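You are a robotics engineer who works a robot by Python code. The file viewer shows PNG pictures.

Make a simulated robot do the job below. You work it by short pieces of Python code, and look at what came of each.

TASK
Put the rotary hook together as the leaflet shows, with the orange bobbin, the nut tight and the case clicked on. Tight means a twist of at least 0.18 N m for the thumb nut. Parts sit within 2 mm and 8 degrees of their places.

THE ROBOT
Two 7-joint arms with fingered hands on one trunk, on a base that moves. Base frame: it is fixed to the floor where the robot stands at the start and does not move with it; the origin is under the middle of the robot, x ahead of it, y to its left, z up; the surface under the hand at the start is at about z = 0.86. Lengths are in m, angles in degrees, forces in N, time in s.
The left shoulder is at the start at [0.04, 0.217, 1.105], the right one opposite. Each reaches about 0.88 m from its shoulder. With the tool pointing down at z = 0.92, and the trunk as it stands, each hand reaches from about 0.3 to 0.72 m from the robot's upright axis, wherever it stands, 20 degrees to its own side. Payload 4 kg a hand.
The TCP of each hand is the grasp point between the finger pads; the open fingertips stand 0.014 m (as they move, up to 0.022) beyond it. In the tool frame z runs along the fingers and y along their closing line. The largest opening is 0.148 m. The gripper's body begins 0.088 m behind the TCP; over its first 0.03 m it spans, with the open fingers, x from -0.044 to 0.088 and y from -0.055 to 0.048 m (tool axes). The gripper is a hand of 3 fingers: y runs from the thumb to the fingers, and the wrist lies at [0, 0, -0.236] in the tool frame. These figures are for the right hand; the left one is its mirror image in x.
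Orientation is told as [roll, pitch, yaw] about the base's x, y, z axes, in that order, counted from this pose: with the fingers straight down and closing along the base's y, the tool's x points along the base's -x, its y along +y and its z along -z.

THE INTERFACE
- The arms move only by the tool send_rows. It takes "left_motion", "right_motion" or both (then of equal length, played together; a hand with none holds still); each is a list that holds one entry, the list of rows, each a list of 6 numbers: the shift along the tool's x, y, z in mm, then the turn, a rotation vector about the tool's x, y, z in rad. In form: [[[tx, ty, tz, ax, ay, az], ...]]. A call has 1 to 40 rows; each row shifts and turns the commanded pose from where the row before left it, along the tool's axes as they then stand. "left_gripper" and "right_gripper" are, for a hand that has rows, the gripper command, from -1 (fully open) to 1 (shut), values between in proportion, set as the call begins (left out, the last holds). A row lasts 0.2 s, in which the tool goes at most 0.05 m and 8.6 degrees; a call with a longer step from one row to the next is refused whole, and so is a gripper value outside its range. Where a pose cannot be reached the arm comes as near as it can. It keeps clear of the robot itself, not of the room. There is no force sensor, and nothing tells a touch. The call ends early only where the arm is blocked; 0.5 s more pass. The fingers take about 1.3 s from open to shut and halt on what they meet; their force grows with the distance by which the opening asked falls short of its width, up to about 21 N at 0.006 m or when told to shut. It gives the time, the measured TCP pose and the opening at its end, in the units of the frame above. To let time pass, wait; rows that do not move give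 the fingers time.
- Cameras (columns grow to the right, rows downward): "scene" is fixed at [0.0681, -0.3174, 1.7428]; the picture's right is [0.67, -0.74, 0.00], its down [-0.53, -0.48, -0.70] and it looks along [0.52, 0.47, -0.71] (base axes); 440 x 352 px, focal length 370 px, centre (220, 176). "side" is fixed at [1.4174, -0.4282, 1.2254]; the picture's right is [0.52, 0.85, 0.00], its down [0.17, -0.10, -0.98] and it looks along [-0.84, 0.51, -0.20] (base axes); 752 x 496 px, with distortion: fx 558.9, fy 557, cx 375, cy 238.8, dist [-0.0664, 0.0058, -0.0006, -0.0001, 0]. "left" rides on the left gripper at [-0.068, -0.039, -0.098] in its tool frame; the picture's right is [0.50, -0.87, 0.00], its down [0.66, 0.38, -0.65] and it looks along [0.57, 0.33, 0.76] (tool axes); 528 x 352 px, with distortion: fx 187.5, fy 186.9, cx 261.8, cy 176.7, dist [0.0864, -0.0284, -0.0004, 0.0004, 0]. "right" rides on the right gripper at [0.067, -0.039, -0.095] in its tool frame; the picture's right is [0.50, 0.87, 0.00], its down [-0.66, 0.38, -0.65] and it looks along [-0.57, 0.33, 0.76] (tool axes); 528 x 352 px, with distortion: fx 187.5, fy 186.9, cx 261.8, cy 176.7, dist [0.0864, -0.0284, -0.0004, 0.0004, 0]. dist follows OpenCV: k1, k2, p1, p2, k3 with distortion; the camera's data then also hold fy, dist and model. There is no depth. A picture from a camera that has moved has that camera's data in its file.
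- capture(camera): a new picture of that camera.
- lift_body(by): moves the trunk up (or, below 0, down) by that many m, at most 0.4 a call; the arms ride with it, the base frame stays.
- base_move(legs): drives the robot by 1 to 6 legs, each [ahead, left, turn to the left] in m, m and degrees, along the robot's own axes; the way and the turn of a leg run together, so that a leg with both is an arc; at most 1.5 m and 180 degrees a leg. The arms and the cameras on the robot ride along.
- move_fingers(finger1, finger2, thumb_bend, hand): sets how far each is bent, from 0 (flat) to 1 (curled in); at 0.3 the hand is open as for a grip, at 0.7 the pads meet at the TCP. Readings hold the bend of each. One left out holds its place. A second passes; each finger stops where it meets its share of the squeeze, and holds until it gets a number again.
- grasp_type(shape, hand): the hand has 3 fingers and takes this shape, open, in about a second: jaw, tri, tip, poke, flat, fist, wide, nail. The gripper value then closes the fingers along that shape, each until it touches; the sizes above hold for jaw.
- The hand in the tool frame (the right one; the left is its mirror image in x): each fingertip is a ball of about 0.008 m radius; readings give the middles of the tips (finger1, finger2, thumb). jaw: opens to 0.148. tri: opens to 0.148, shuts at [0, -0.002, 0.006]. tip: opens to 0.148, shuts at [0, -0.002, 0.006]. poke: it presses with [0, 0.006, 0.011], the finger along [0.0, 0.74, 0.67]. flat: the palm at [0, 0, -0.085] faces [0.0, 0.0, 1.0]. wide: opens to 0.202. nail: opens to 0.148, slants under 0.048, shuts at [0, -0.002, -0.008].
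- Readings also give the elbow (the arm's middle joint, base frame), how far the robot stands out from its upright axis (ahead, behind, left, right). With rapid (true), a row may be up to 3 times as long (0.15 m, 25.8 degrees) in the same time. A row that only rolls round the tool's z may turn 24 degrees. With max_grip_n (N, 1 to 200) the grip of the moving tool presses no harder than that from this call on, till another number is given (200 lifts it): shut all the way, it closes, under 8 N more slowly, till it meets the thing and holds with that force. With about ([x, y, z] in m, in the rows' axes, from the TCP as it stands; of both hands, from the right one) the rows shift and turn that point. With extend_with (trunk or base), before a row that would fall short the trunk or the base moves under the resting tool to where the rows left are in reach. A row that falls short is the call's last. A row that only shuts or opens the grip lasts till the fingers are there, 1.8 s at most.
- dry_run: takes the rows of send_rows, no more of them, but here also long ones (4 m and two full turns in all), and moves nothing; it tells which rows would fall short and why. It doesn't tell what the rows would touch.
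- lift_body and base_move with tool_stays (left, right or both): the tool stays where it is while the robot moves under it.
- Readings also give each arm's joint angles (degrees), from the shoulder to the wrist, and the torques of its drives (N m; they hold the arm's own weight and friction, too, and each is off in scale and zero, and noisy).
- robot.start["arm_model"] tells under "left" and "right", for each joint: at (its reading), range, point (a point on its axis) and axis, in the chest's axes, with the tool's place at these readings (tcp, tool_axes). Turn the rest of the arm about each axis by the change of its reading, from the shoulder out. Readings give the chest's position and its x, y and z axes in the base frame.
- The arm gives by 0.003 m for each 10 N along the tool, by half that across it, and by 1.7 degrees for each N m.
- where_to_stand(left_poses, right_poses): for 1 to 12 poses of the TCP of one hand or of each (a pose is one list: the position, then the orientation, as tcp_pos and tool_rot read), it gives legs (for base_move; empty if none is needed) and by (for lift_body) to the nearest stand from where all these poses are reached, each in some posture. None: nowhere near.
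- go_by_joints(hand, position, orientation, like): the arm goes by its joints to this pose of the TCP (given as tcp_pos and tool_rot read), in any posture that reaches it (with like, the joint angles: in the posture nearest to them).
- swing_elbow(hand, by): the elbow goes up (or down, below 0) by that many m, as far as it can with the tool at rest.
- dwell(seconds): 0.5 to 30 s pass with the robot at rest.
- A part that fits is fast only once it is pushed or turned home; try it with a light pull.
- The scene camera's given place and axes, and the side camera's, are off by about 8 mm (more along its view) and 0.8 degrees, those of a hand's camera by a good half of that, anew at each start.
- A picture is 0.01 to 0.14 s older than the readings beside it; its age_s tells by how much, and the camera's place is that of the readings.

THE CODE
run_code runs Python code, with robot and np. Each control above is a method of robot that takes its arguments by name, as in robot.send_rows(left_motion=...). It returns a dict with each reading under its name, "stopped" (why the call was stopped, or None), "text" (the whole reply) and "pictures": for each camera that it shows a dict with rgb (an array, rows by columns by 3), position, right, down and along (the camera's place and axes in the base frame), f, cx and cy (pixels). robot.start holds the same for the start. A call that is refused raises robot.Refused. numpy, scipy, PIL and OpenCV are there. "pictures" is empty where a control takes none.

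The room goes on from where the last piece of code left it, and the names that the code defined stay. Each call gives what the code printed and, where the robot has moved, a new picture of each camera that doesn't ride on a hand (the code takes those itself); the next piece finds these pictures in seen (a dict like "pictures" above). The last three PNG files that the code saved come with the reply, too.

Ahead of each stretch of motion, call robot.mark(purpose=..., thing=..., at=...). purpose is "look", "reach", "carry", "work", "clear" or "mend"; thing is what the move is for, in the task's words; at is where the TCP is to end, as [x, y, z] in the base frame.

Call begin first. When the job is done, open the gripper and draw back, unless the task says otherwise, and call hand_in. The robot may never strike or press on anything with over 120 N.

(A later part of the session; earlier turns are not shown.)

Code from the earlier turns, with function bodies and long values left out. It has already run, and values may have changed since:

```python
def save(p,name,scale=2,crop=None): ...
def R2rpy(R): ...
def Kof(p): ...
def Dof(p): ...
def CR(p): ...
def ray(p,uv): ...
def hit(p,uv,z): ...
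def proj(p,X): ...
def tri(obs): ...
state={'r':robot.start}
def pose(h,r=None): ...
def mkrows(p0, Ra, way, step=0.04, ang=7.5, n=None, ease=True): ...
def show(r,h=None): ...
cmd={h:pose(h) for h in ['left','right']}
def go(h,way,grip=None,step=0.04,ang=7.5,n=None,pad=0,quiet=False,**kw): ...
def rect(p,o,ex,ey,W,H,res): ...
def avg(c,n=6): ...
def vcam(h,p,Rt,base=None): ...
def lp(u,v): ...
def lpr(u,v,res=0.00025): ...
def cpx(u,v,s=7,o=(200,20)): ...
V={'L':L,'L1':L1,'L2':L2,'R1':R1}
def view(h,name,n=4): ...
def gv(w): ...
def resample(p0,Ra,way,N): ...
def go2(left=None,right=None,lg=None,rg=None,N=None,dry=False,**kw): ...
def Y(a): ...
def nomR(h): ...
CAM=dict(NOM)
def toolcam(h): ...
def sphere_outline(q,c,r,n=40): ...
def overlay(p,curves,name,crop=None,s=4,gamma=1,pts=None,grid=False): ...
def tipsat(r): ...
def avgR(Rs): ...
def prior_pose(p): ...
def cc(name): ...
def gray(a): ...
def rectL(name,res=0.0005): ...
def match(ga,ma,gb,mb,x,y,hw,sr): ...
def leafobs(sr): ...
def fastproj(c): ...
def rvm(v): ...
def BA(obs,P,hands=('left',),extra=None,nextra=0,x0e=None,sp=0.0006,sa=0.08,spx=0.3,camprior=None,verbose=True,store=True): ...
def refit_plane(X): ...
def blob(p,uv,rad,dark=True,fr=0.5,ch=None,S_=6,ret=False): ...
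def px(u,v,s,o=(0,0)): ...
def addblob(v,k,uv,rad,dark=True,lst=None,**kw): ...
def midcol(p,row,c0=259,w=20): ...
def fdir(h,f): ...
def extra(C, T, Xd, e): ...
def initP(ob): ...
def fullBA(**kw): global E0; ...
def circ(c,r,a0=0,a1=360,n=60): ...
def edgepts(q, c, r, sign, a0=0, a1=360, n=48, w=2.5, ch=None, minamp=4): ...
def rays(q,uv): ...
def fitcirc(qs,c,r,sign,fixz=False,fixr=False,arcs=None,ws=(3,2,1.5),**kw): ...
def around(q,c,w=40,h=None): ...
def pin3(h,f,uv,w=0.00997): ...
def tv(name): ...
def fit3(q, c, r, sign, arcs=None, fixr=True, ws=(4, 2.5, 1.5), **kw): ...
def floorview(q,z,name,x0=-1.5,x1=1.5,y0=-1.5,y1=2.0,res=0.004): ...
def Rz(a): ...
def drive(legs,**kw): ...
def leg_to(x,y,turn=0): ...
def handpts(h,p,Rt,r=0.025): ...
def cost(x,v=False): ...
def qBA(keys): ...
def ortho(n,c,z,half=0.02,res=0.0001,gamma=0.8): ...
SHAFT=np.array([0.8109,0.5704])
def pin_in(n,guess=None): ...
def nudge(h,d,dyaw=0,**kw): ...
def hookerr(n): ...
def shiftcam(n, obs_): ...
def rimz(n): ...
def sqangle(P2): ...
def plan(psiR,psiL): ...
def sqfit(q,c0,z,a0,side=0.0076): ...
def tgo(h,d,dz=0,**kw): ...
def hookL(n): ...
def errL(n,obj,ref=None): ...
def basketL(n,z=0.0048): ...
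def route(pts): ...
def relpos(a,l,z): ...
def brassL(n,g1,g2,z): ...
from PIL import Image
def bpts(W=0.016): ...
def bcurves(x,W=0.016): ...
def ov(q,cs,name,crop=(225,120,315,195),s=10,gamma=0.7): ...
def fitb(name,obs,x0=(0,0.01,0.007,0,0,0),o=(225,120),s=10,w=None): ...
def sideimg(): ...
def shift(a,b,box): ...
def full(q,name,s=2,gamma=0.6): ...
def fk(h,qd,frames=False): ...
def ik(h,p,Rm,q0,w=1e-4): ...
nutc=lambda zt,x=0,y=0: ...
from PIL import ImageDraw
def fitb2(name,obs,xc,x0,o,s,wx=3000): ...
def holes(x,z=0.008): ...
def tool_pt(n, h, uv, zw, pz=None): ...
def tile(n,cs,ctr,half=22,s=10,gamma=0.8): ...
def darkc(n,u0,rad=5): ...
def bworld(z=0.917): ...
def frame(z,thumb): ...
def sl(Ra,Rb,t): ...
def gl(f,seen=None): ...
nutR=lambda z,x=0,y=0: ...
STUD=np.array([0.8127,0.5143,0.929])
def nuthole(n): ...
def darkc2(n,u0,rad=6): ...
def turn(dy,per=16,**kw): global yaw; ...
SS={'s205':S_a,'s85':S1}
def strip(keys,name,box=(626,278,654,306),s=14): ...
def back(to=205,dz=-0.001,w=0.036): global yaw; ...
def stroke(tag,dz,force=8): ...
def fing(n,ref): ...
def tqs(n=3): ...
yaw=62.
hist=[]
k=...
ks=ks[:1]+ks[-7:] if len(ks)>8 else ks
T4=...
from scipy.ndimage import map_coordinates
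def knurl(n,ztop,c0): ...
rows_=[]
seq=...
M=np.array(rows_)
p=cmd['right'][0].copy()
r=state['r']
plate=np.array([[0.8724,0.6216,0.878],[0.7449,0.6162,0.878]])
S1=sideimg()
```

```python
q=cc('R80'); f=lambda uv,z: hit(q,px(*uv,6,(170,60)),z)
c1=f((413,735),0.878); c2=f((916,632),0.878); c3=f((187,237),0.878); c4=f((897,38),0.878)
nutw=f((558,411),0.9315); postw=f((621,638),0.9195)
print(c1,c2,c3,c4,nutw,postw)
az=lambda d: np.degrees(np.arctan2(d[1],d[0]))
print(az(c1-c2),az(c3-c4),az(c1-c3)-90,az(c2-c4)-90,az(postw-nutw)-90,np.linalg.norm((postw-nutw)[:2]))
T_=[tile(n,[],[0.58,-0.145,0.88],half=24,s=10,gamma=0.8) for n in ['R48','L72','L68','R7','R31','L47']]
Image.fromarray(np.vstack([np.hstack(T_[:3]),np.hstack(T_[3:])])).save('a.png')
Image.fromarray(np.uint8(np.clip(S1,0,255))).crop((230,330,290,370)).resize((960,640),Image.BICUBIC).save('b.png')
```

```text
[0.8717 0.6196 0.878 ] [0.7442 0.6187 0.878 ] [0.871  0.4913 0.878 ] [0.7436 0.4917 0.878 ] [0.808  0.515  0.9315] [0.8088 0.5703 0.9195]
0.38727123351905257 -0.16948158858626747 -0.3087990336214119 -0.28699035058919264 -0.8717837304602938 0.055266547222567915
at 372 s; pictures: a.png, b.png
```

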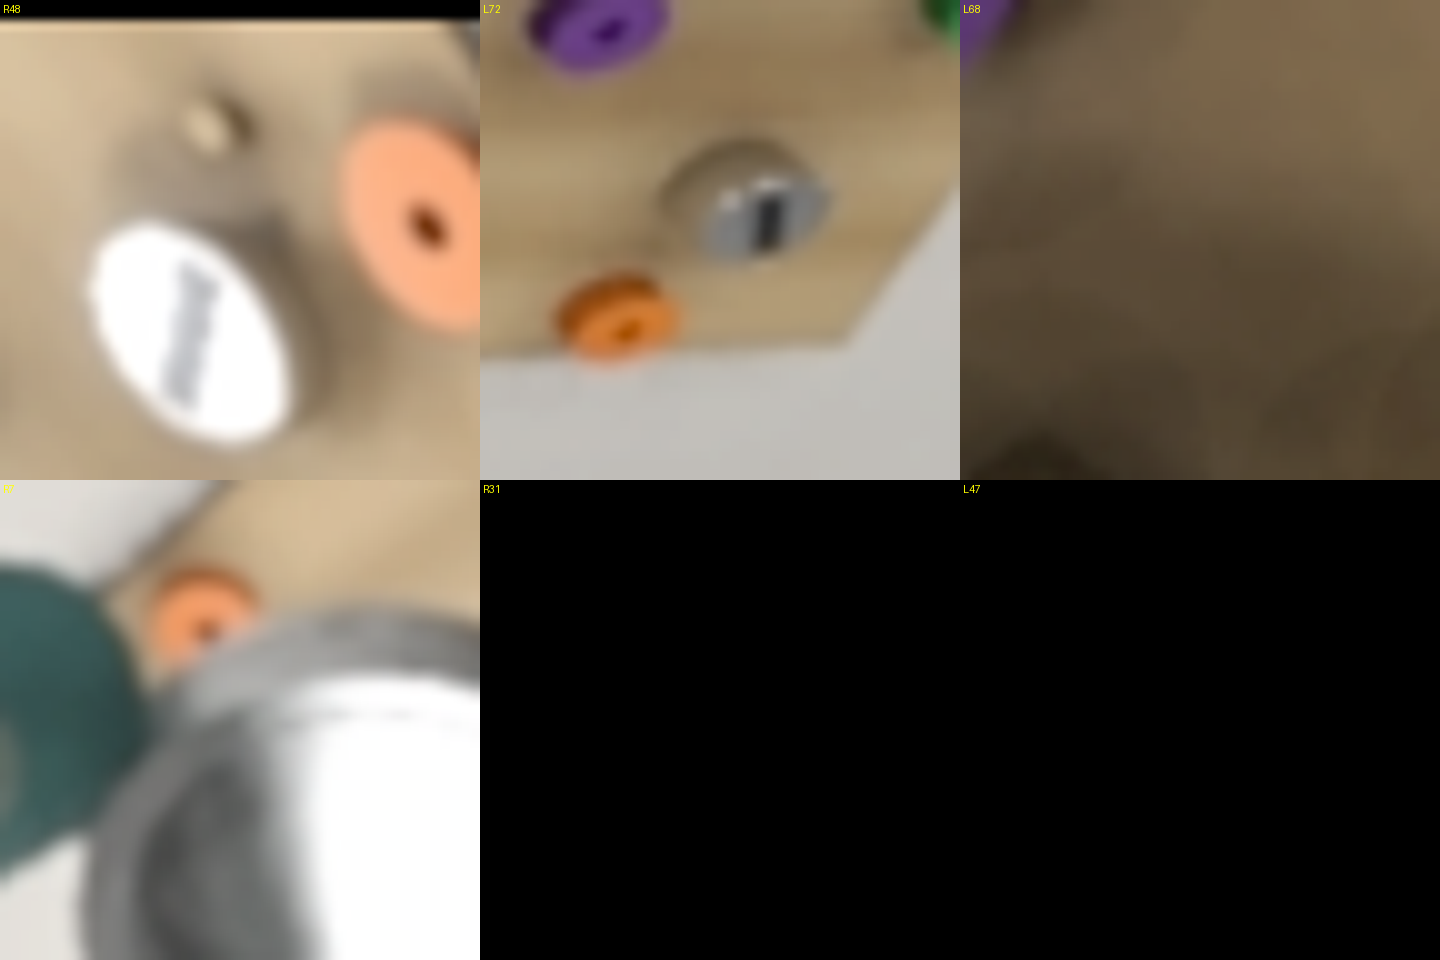

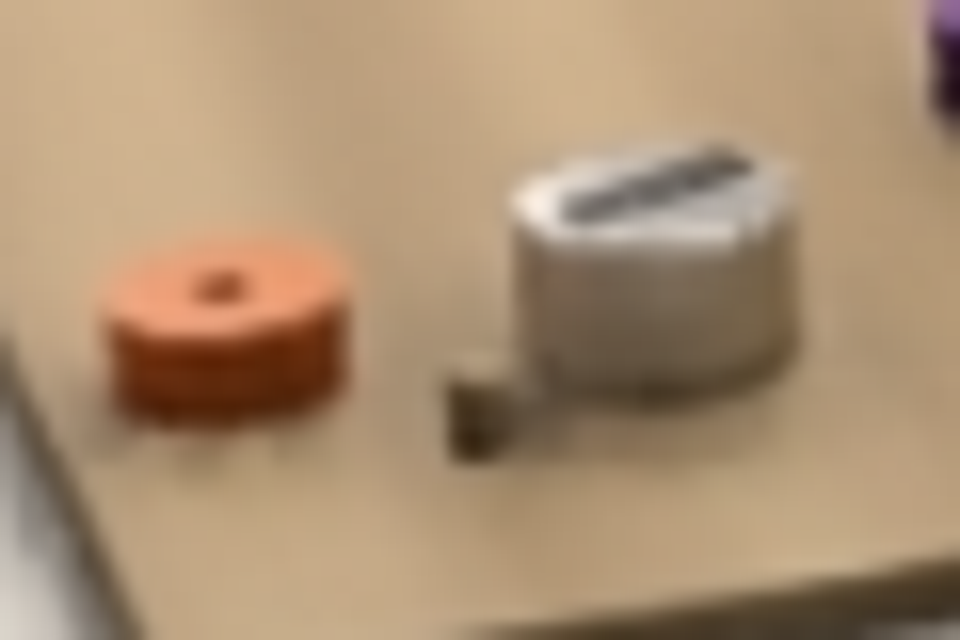

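```python
import os
SC3=avg('scene',8); SD3=avg('side',8)
save(SC3,'a.png',3)
save(SD3,'b.png',2)
view('right','R81'); full(V['R81'],'c.png')
```

```text
R81 cam in tool [ 0.0666 -0.0394 -0.0976] tcp-cmd [-0.0004 -0.0004 -0.001 ]
at 372 s; pictures: a.png, b.png, c.png
```

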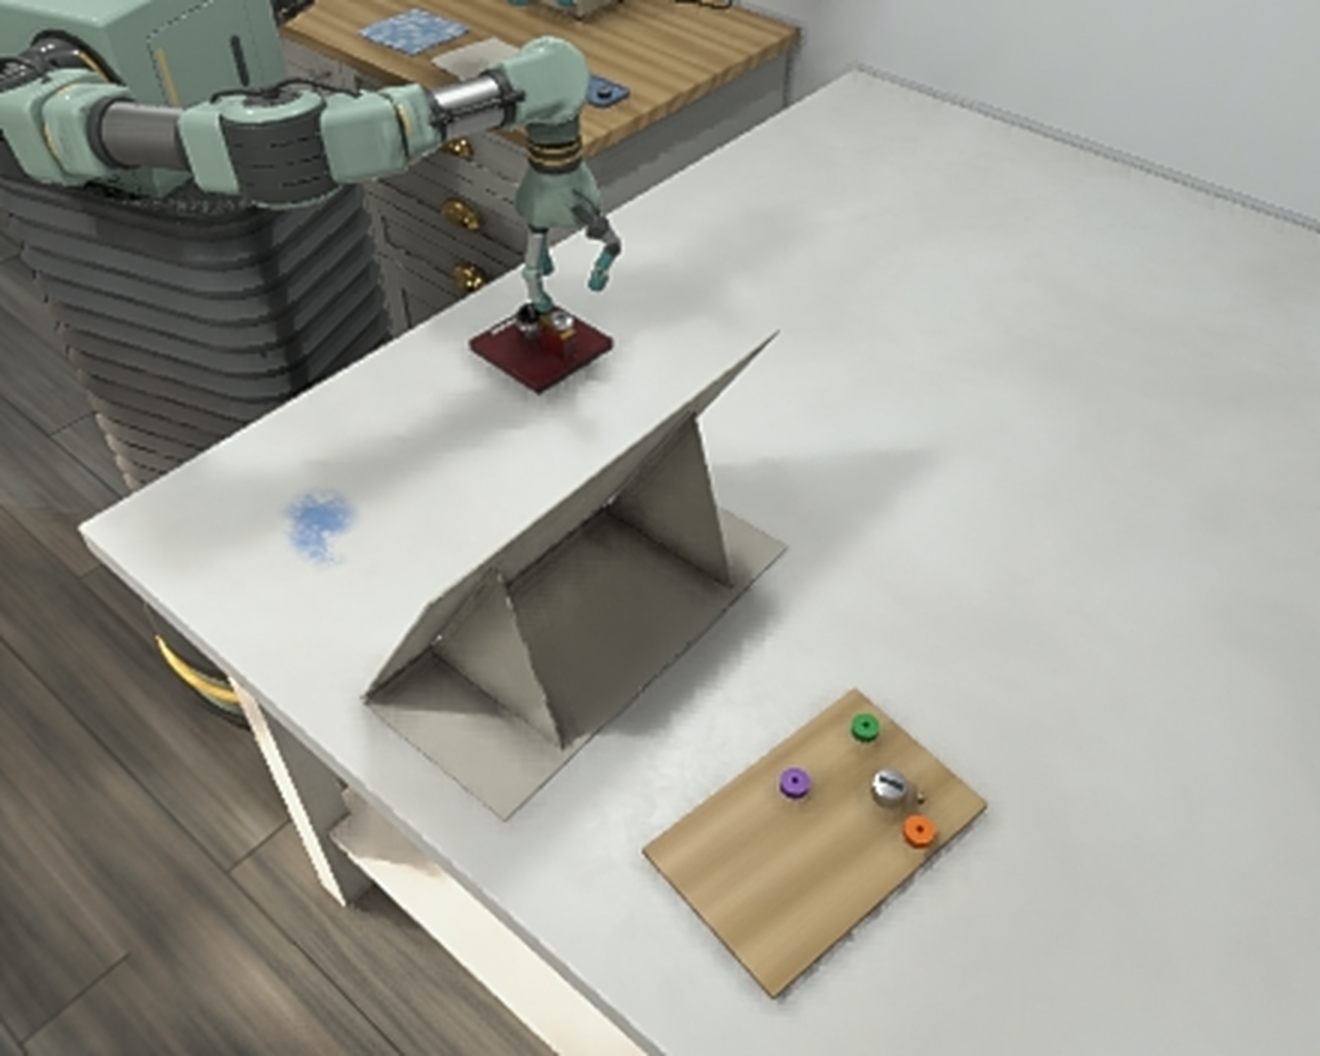

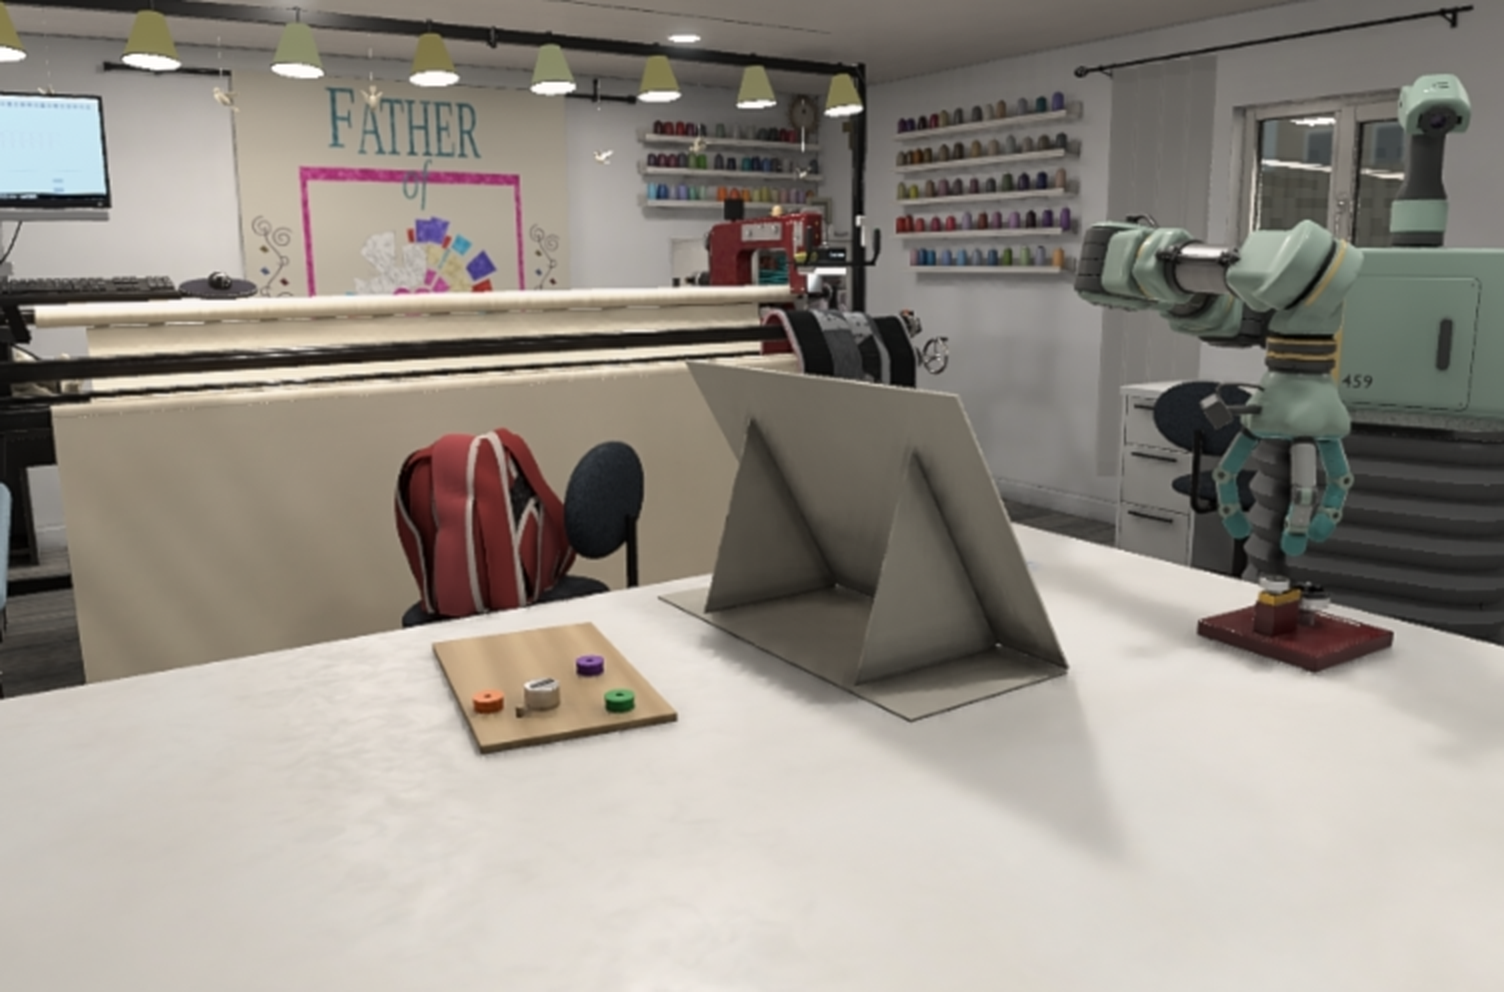

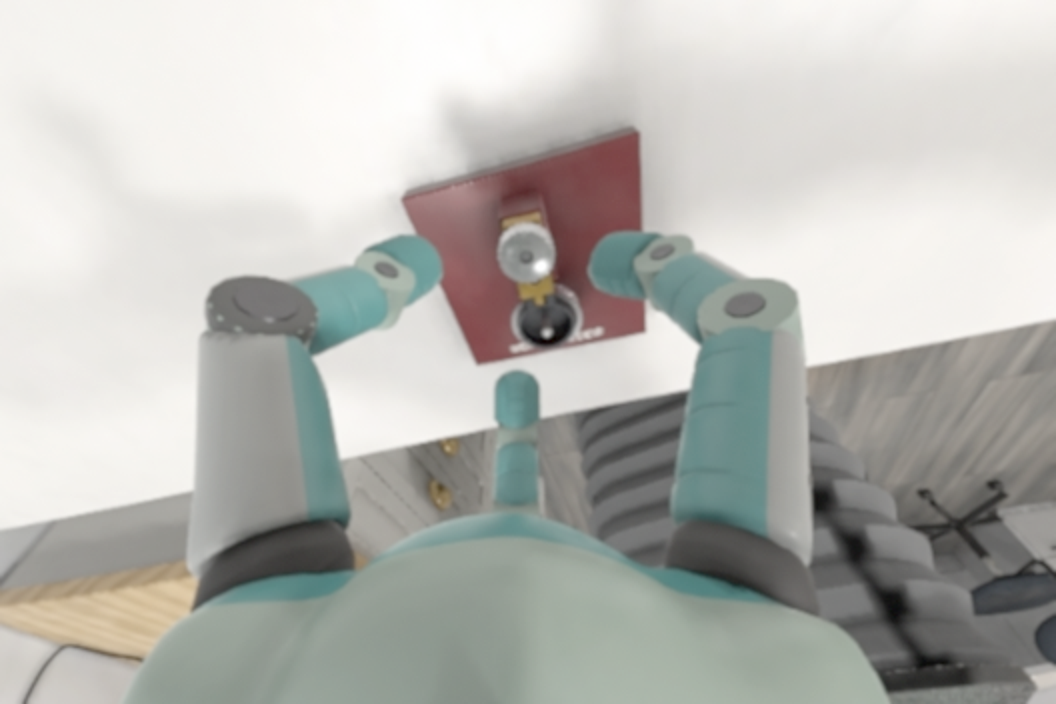

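```python
ks=list(V.keys())[:30]
W=Image.new('RGB',(264*6,176*5))
for i,k in enumerate(ks):
    im=Image.fromarray(np.uint8(np.clip(V[k]['rgb'],0,255))).resize((264,176))
    ImageDraw.Draw(im).text((3,3),k,fill=(255,0,0))
    W.paste(im,(264*(i%6),176*(i//6)))
W.save('a.png')
```

```text
at 372 s; pictures: a.png
```

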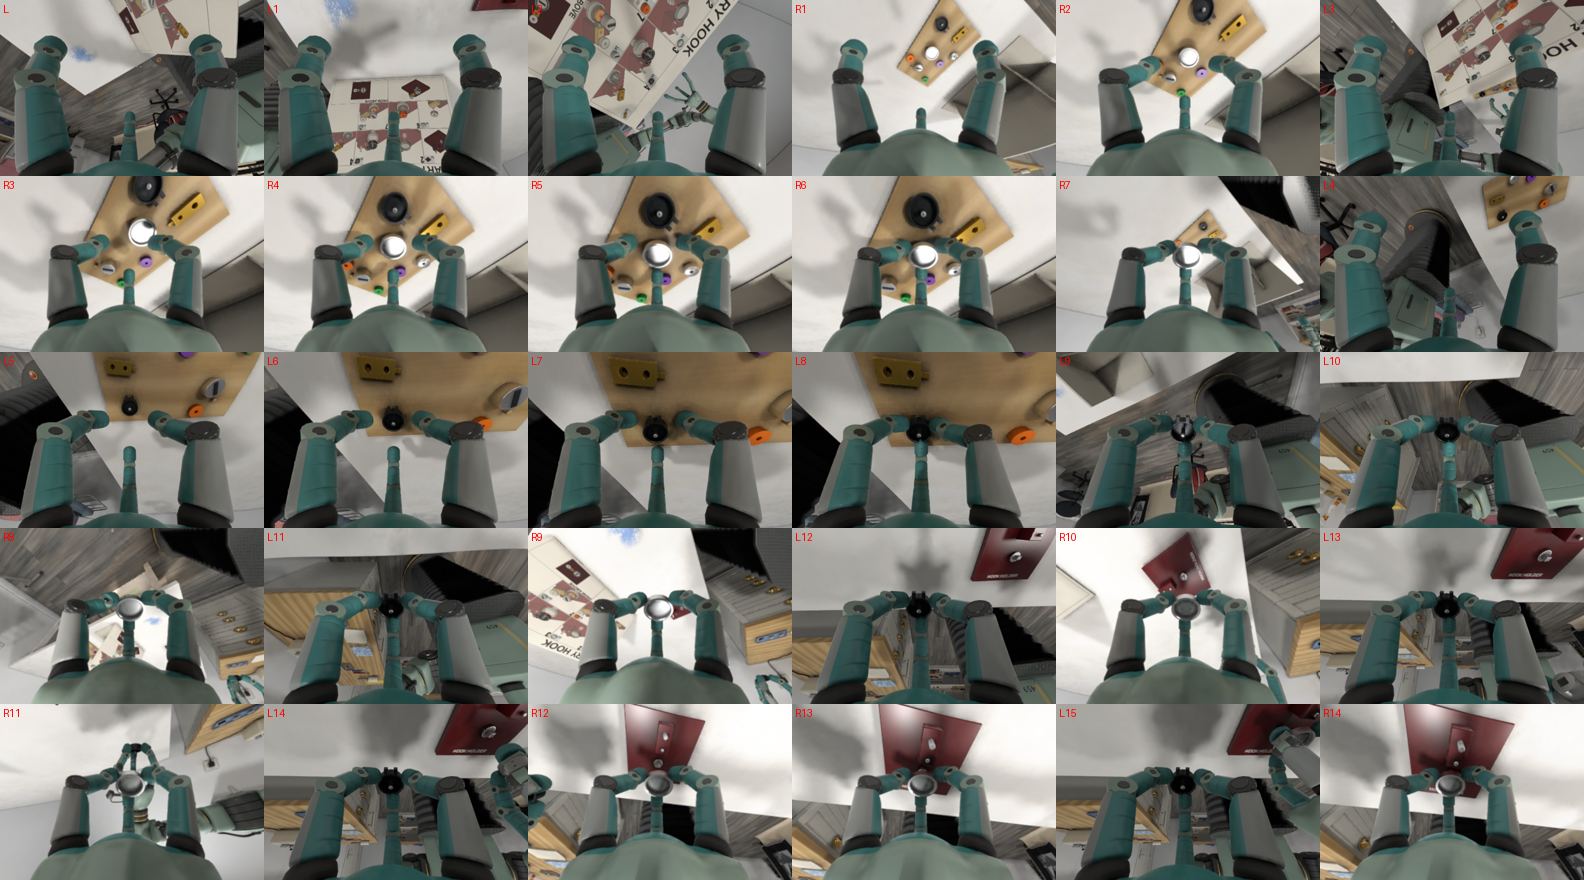

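```python
def rot180(n,crop,s,name,gamma=0.6):
    im=np.clip(V[n]['rgb'],0,255)/255.
    im=Image.fromarray(np.uint8(255*im**gamma)).crop(crop)
    im.resize((im.width*s,im.height*s),Image.BICUBIC).rotate(180).save(name)
rot180('L1',(120,140,400,352),5,'a.png')
rot180('L2',(0,0,420,260),4,'b.png')
rot180('L3',(230,0,528,220),5,'c.png')
```

```text
at 372 s; pictures: a.png, b.png, c.png
```

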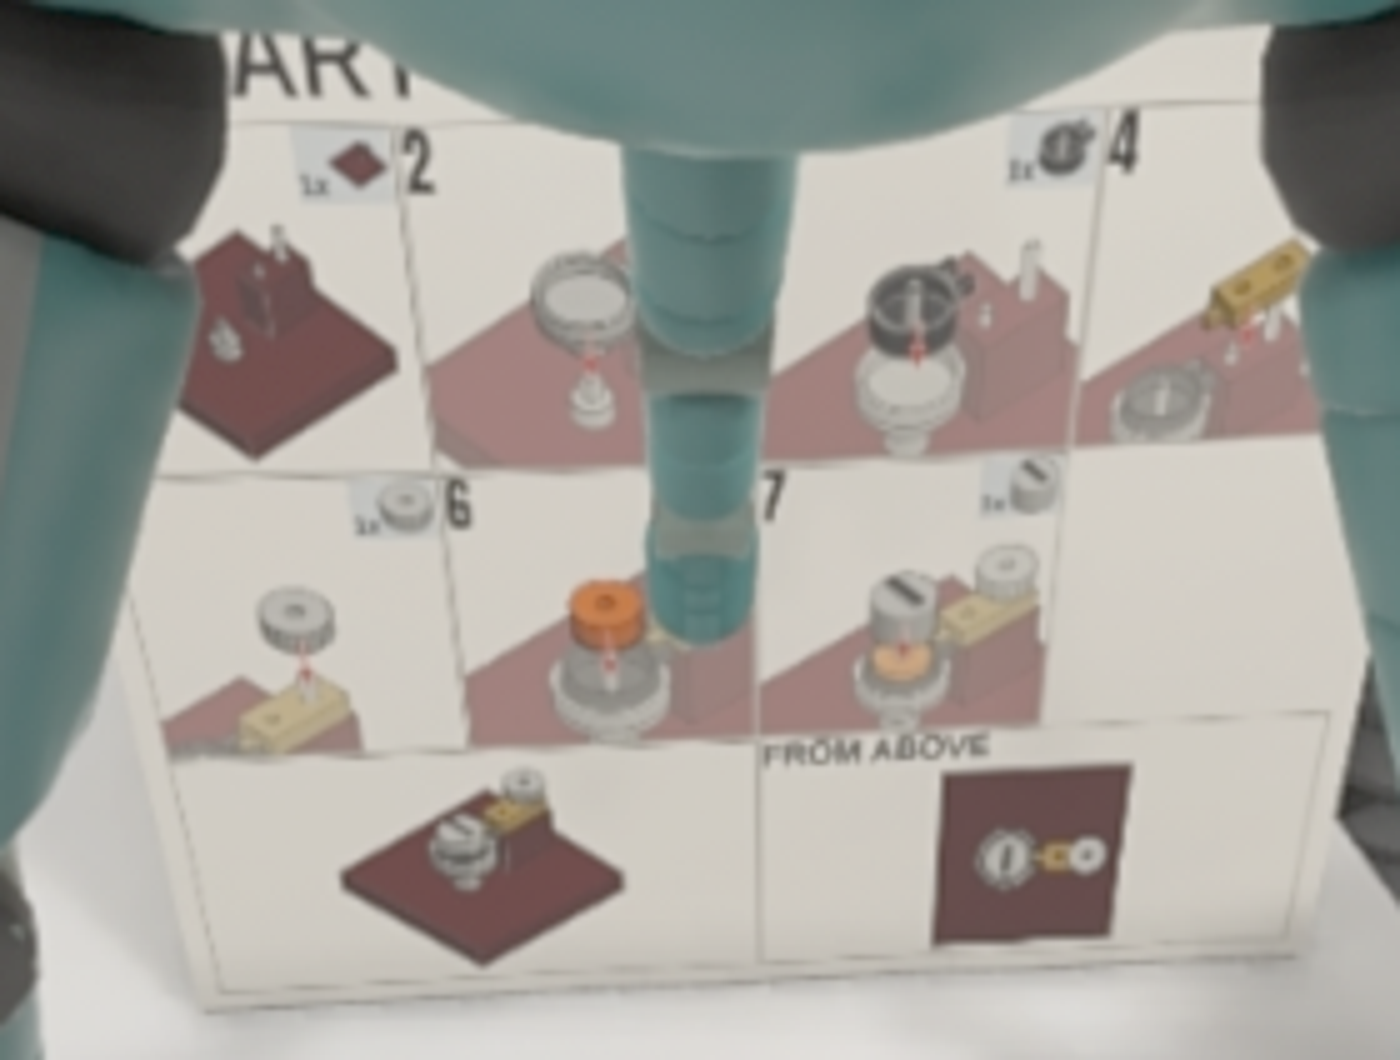

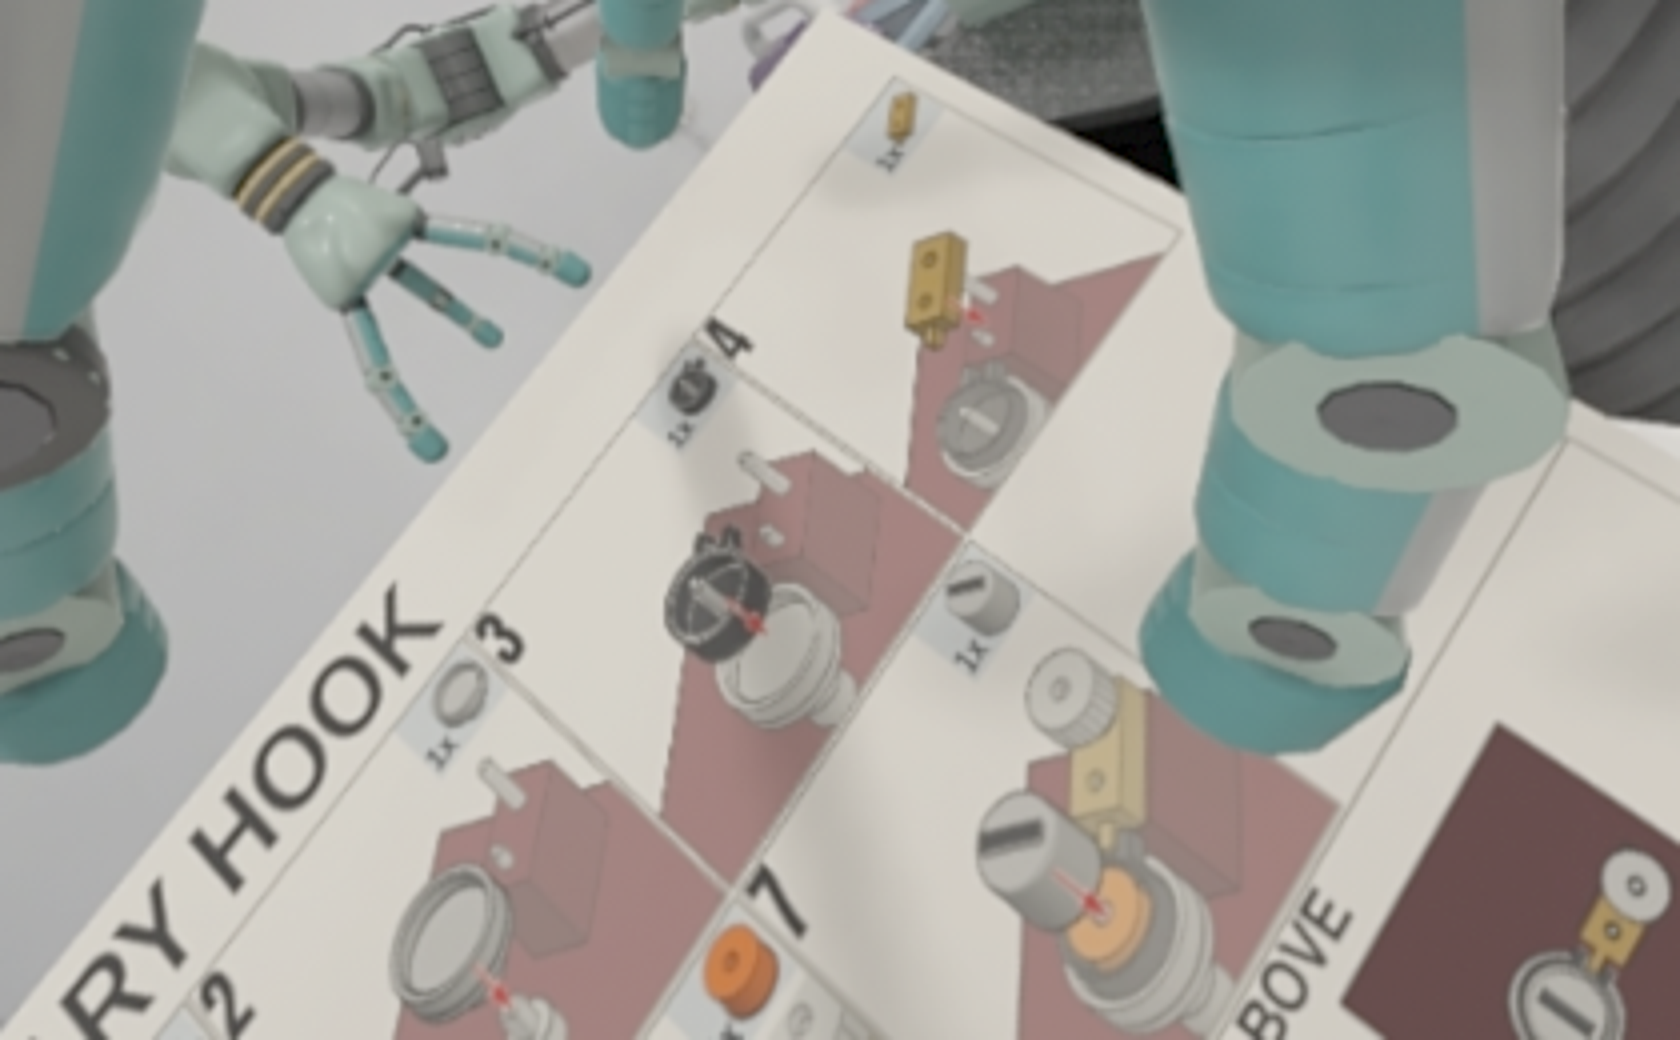

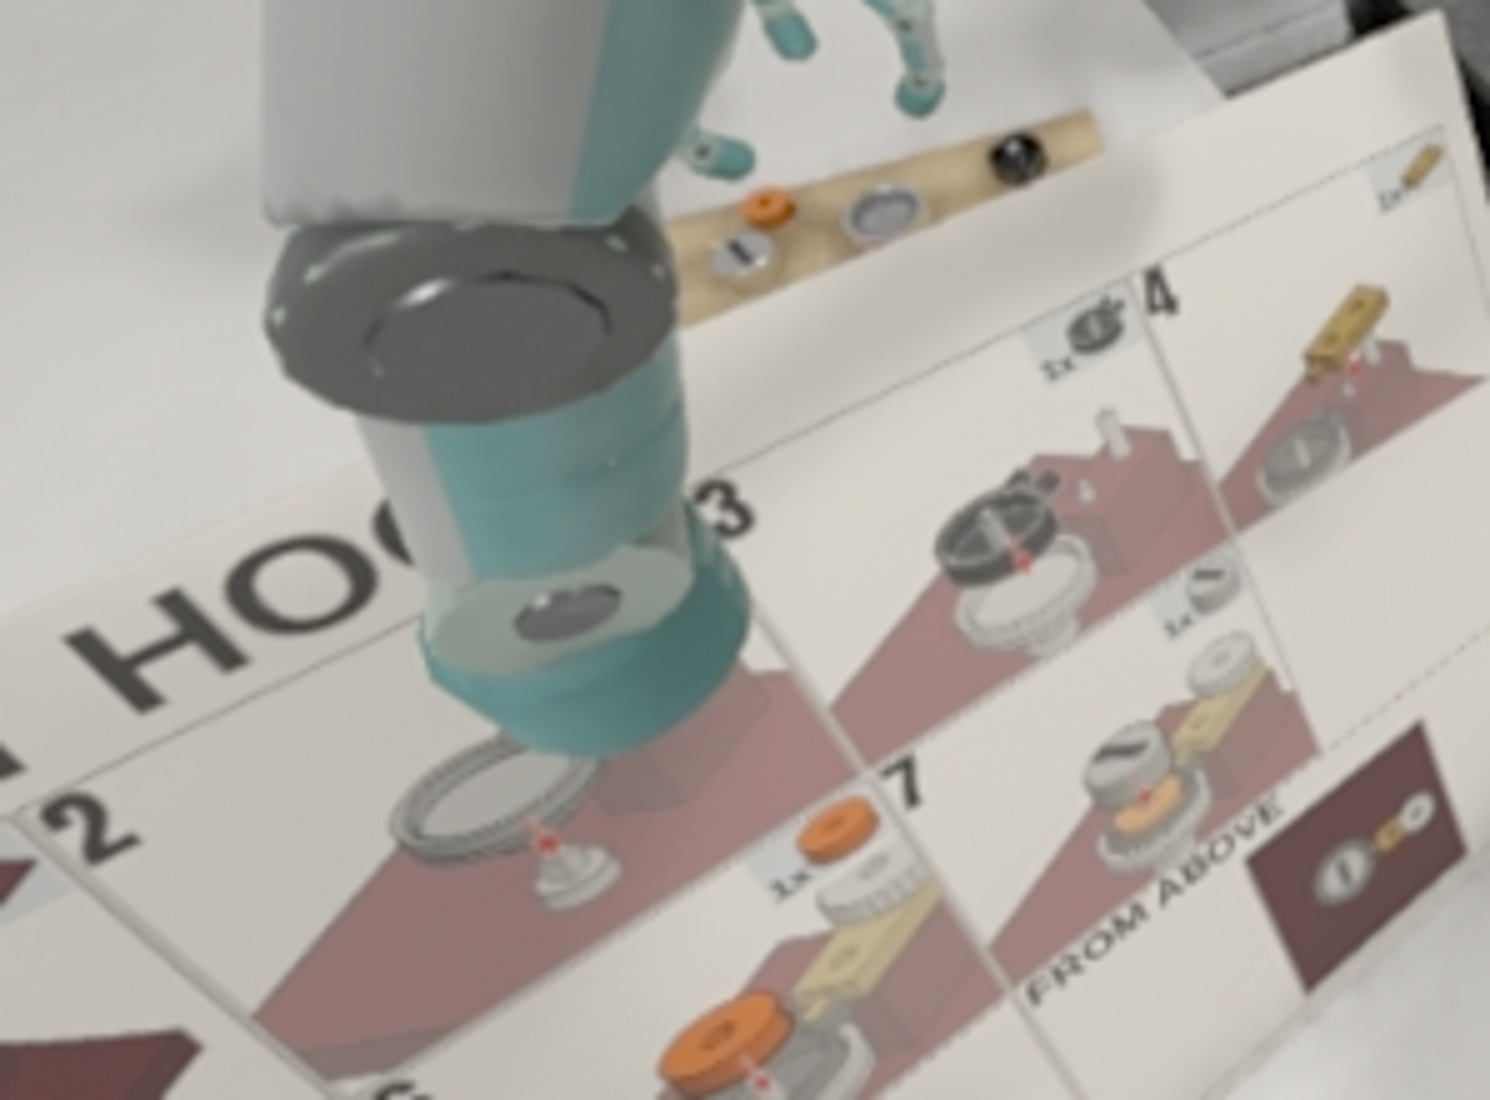

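```python
SIDE_REF=sideimg()
cp=relpos(0.43,-0.245,1.19); print(cp)
way=[(np.array([0.80,0.525,1.06]),Y(55)),(np.array([0.68,0.55,1.17]),Y(85)),(cp,Y(106))]
go2(right=way,dry=True)
print(route([(0.125,1.025,-69.2),(-0.09,0.69,0),(-0.08,0.1,0),(0.0,-0.165,3)]))
```

```text
[0.5513 0.5651 1.19  ]
10 every row is in reach
right fingertips at the last pose, as now bent (base frame): [[0.543, 0.526, 1.184], [0.524, 0.589, 1.184], [0.588, 0.574, 1.184]]
[[-0.15131665245277948, -0.4819247449194285, 0.20000000000000284], [0.014094504332379474, -0.4230872016800669, 69.2], [0.009999999999999995, -0.59, 0.0], [0.07304403834295466, -0.2670338496236753, 3.0]]
at 372 s; pictures: scene, side
```

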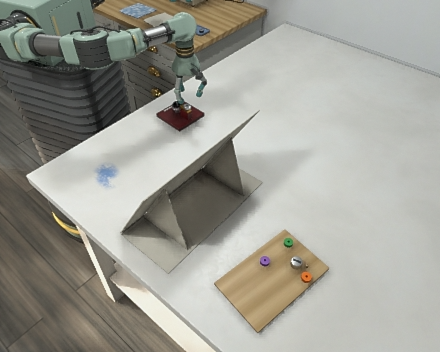

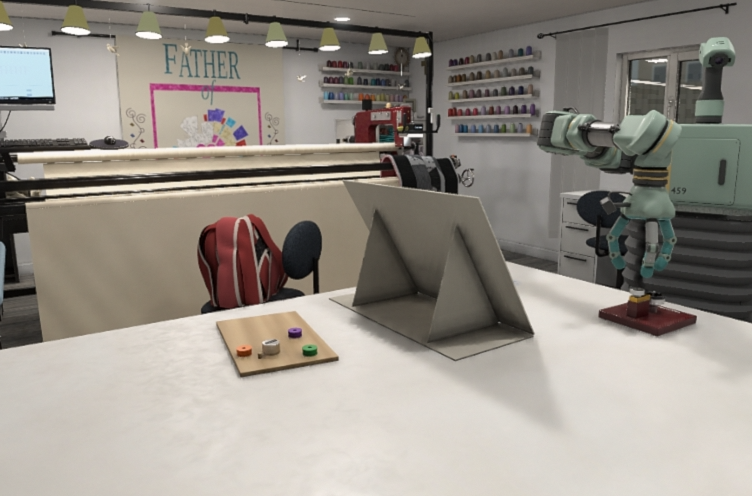

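```python
robot.mark(purpose='clear',thing='thumb nut',at=[float(x) for x in cp])
go('right',way,grip=gv(0.042))
robot.mark(purpose='reach',thing='orange bobbin',at=[0.5646,-0.1729,0.869])
drive(route([(0.125,1.025,-69.2),(-0.09,0.69,0),(-0.08,0.1,0),(0.0,-0.165,3)]))
print(state['r']['text'])
```

```text
right [0.5513, 0.562, 1.1909] [0.1, 0.1, 106.4] w 0.0424 j [133.8, 44.4, -104.0, 99.6, -102.4, 127.5, -75.9] el [0.2939, 0.6596, 1.3547]
t 375.7 stopped None base [0.6292, 1.0538, -69.4] chest [0.63, 1.0475, 1.1643]
left [0.4212, 0.0933, 1.1895] [0.0, -0.2, 88.3] w 0.0389 j [121.8, 44.7, -86.0, 100.1, -119.1, 144.3, -0.7] el [0.2595, 0.2922, 1.3146]
right [0.4489, -0.3948, 1.1914] [0.2, 0.1, 178.6] w 0.0424 j [133.8, 44.2, -104.1, 99.6, -102.4, 127.6, -75.9] el [0.2808, -0.6097, 1.3554]
t 387.1 stopped None base [0.0079, -0.1712, 3.2] chest [0.0117, -0.1722, 1.165]
time: 387.1
left_tcp_pos: [0.4212, 0.0933, 1.1895]
left_tool_rot: [0.0, -0.2, 88.3]
left_grip_width: 0.0389
left_shape: nail
left_bend: [0.63, 0.64, 0.52]
left_fingertips: [[-0.024, 0.014, -0.0083], [0.0245, 0.0141, -0.0083], [0.0, -0.0282, -0.0077]]
left_joint angles: [121.8, 44.7, -86.0, 100.1, -119.1, 144.3, -0.7]
left_joint torques: [20.69, -4.28, 4.86, -3.29, 0.02, -0.08, -0.03]
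left_elbow: [0.2595, 0.2922, 1.3146]
right_tcp_pos: [0.4489, -0.3948, 1.1914]
right_tool_rot: [0.2, 0.1, 178.6]
right_grip_width: 0.0424
right_shape: jaw
right_bend: [0.59, 0.59, 0.58]
right_fingertips: [[0.0256, 0.0154, 0.0065], [-0.0251, 0.0143, 0.0049], [-0.0003, -0.0286, 0.0059]]
right_joint angles: [133.8, 44.2, -104.1, 99.6, -102.4, 127.6, -75.9]
right_joint torques: [12.37, -4.45, 4.12, -2.98, -0.12, 0.31, 0.03]
right_elbow: [0.2808, -0.6097, 1.3554]
trunk travel left (down, up): [-0.336, 0.169]
robot x, y, heading: [0.0079, -0.1712, 3.2]
stands out: [0.526, 0.276, 0.522, 0.524]
chest position: [0.0117, -0.1722, 1.165]
chest axes: [[0.9984, 0.0563, -0.0039], [-0.0563, 0.9984, -0.0005], [0.0039, 0.0007, 1.0]]
cut short: leg 2
at 387 s; pictures: scene, side
```

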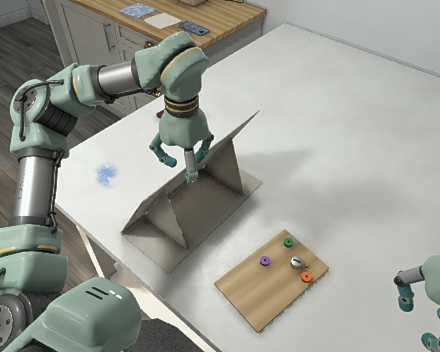

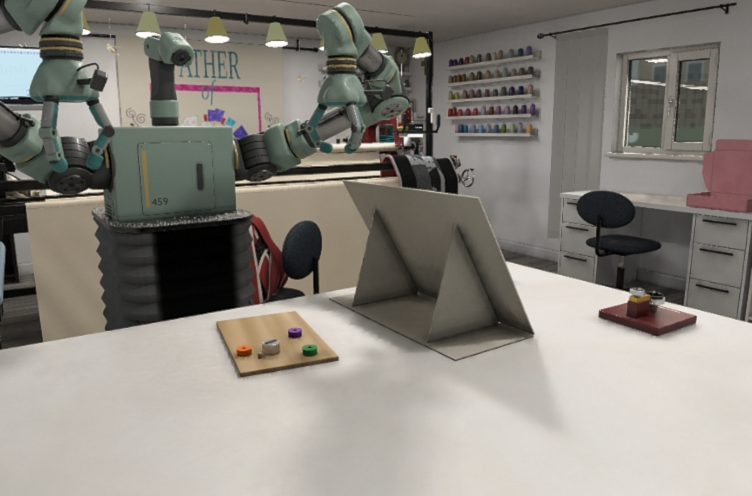

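```python
BOB=np.array([0.5646,-0.1729,0.8795]); CASE=np.array([0.5788,-0.1321,0.888])
way=[(np.array([0.49,-0.05,1.16]),Y(86)),(np.array([0.555,-0.16,1.04]),Y(83)),(np.array([BOB[0],BOB[1],0.935]),Y(82))]
go2(left=way,dry=True)
robot.mark(purpose='reach',thing='orange bobbin',at=[0.5646,-0.1729,0.869])
go('left',way)
view('left','L89'); full(V['L89'],'a.png')
q=cc('L89')
ov(q,[circ(BOB,0.012),circ(CASE,0.0135)],'b.png',crop=(190,70,340,190),s=7)
```

```text
12 every row is in reach
left fingertips at the last pose, as now bent (base frame): [[0.553, -0.147, 0.943], [0.547, -0.195, 0.943], [0.592, -0.177, 0.943]]
left [0.5632, -0.1716, 0.9349] [-0.2, 0.0, 82.0] w 0.0389 j [87.3, 3.8, -84.4, 69.2, -132.9, 115.0, 15.8] el [0.4025, 0.0615, 1.157]
t 391.1 stopped None base [0.0079, -0.1712, 3.2] chest [0.0133, -0.1744, 1.1686]
L89 cam in tool [-0.0684 -0.0399 -0.0973] tcp-cmd [-0.0014  0.0013 -0.0001]
at 391 s; pictures: scene, side, a.png, b.png
```

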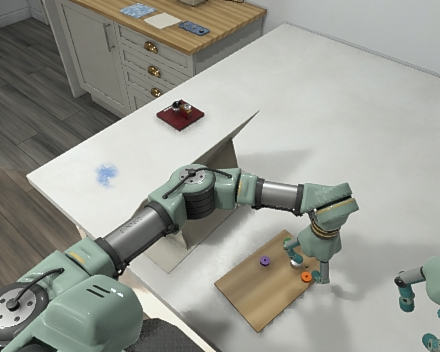

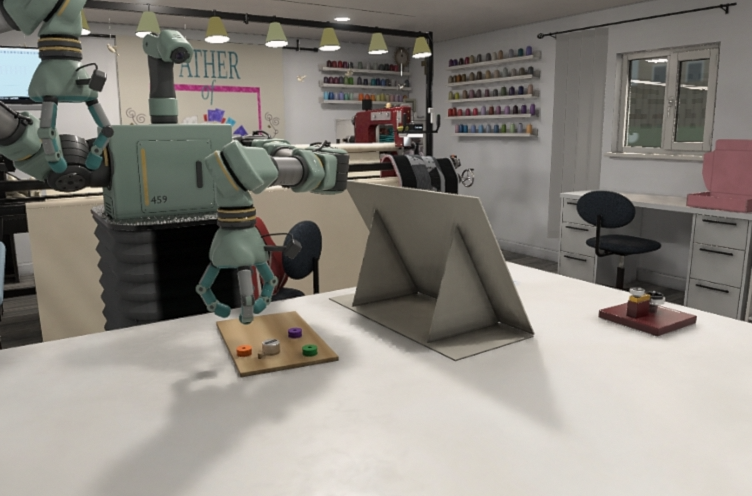

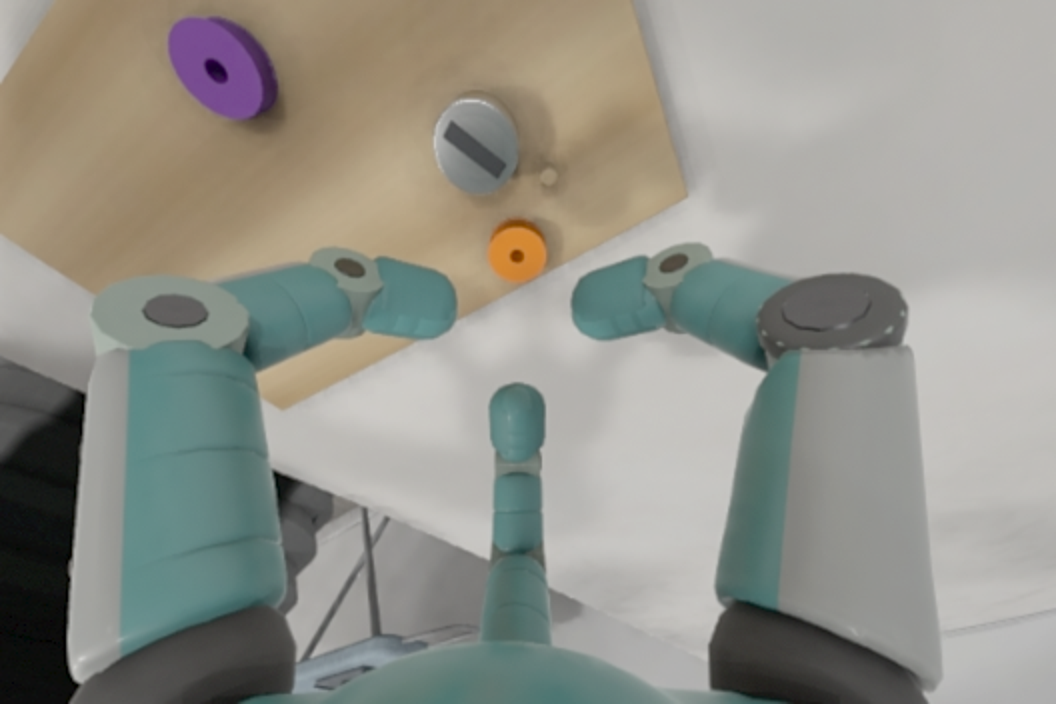

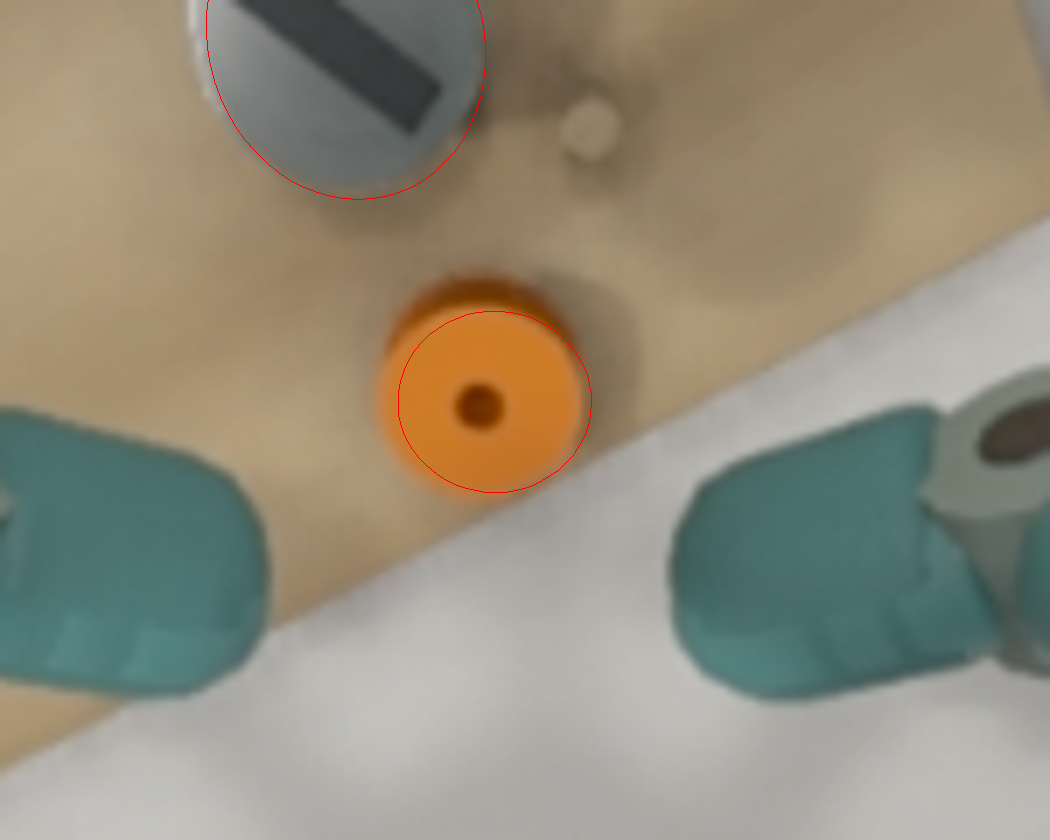

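```python
u=darkc2('L89',px(479,407,7,(190,70)),rad=5); print(u)
d=tool_pt('L89','left',u,0.8795); print('offset',d, 'world',V['L89']['tcp']+d, hit(cc('L89'),u,0.8795))
q=cc('L89')
ov(q,[circ(CASE,0.0135)],'a.png',crop=(200,35,300,115),s=11,gamma=0.8)
# leaflet top edge
def tri2(cams,uvs):
    A=np.zeros((3,3));b=np.zeros(3)
    for c,uv in zip(cams,uvs):
        d=np.array(ray(c,np.array(uv,float))).ravel();d/=np.linalg.norm(d);M=np.eye(3)-np.outer(d,d);A+=M;b+=M@np.array(c['position'])
    return np.linalg.solve(A,b)
print(type(CAM),CAM.keys() if isinstance(CAM,dict) else '')
for cams in ([SC3,SD3],):
    print(tri2(cams,[px(428,604,3),px(687,361,2)]),tri2(cams,[px(778,331,3),px(958,395,2)]))
sd=avg('side'); save(sd,'b.png',5,crop=(180,110,400,300))
```

```text
[257.9687 127.5907]
offset [-0.0007 -0.0003 -0.0554] world [ 0.5625 -0.1719  0.8795] [ 0.5631 -0.1717  0.8795]
<class 'dict'> dict_keys(['left', 'right'])
[0.3432 0.1538 1.1196] [0.7684 0.1637 1.1283]
at 391 s; pictures: a.png, b.png
```

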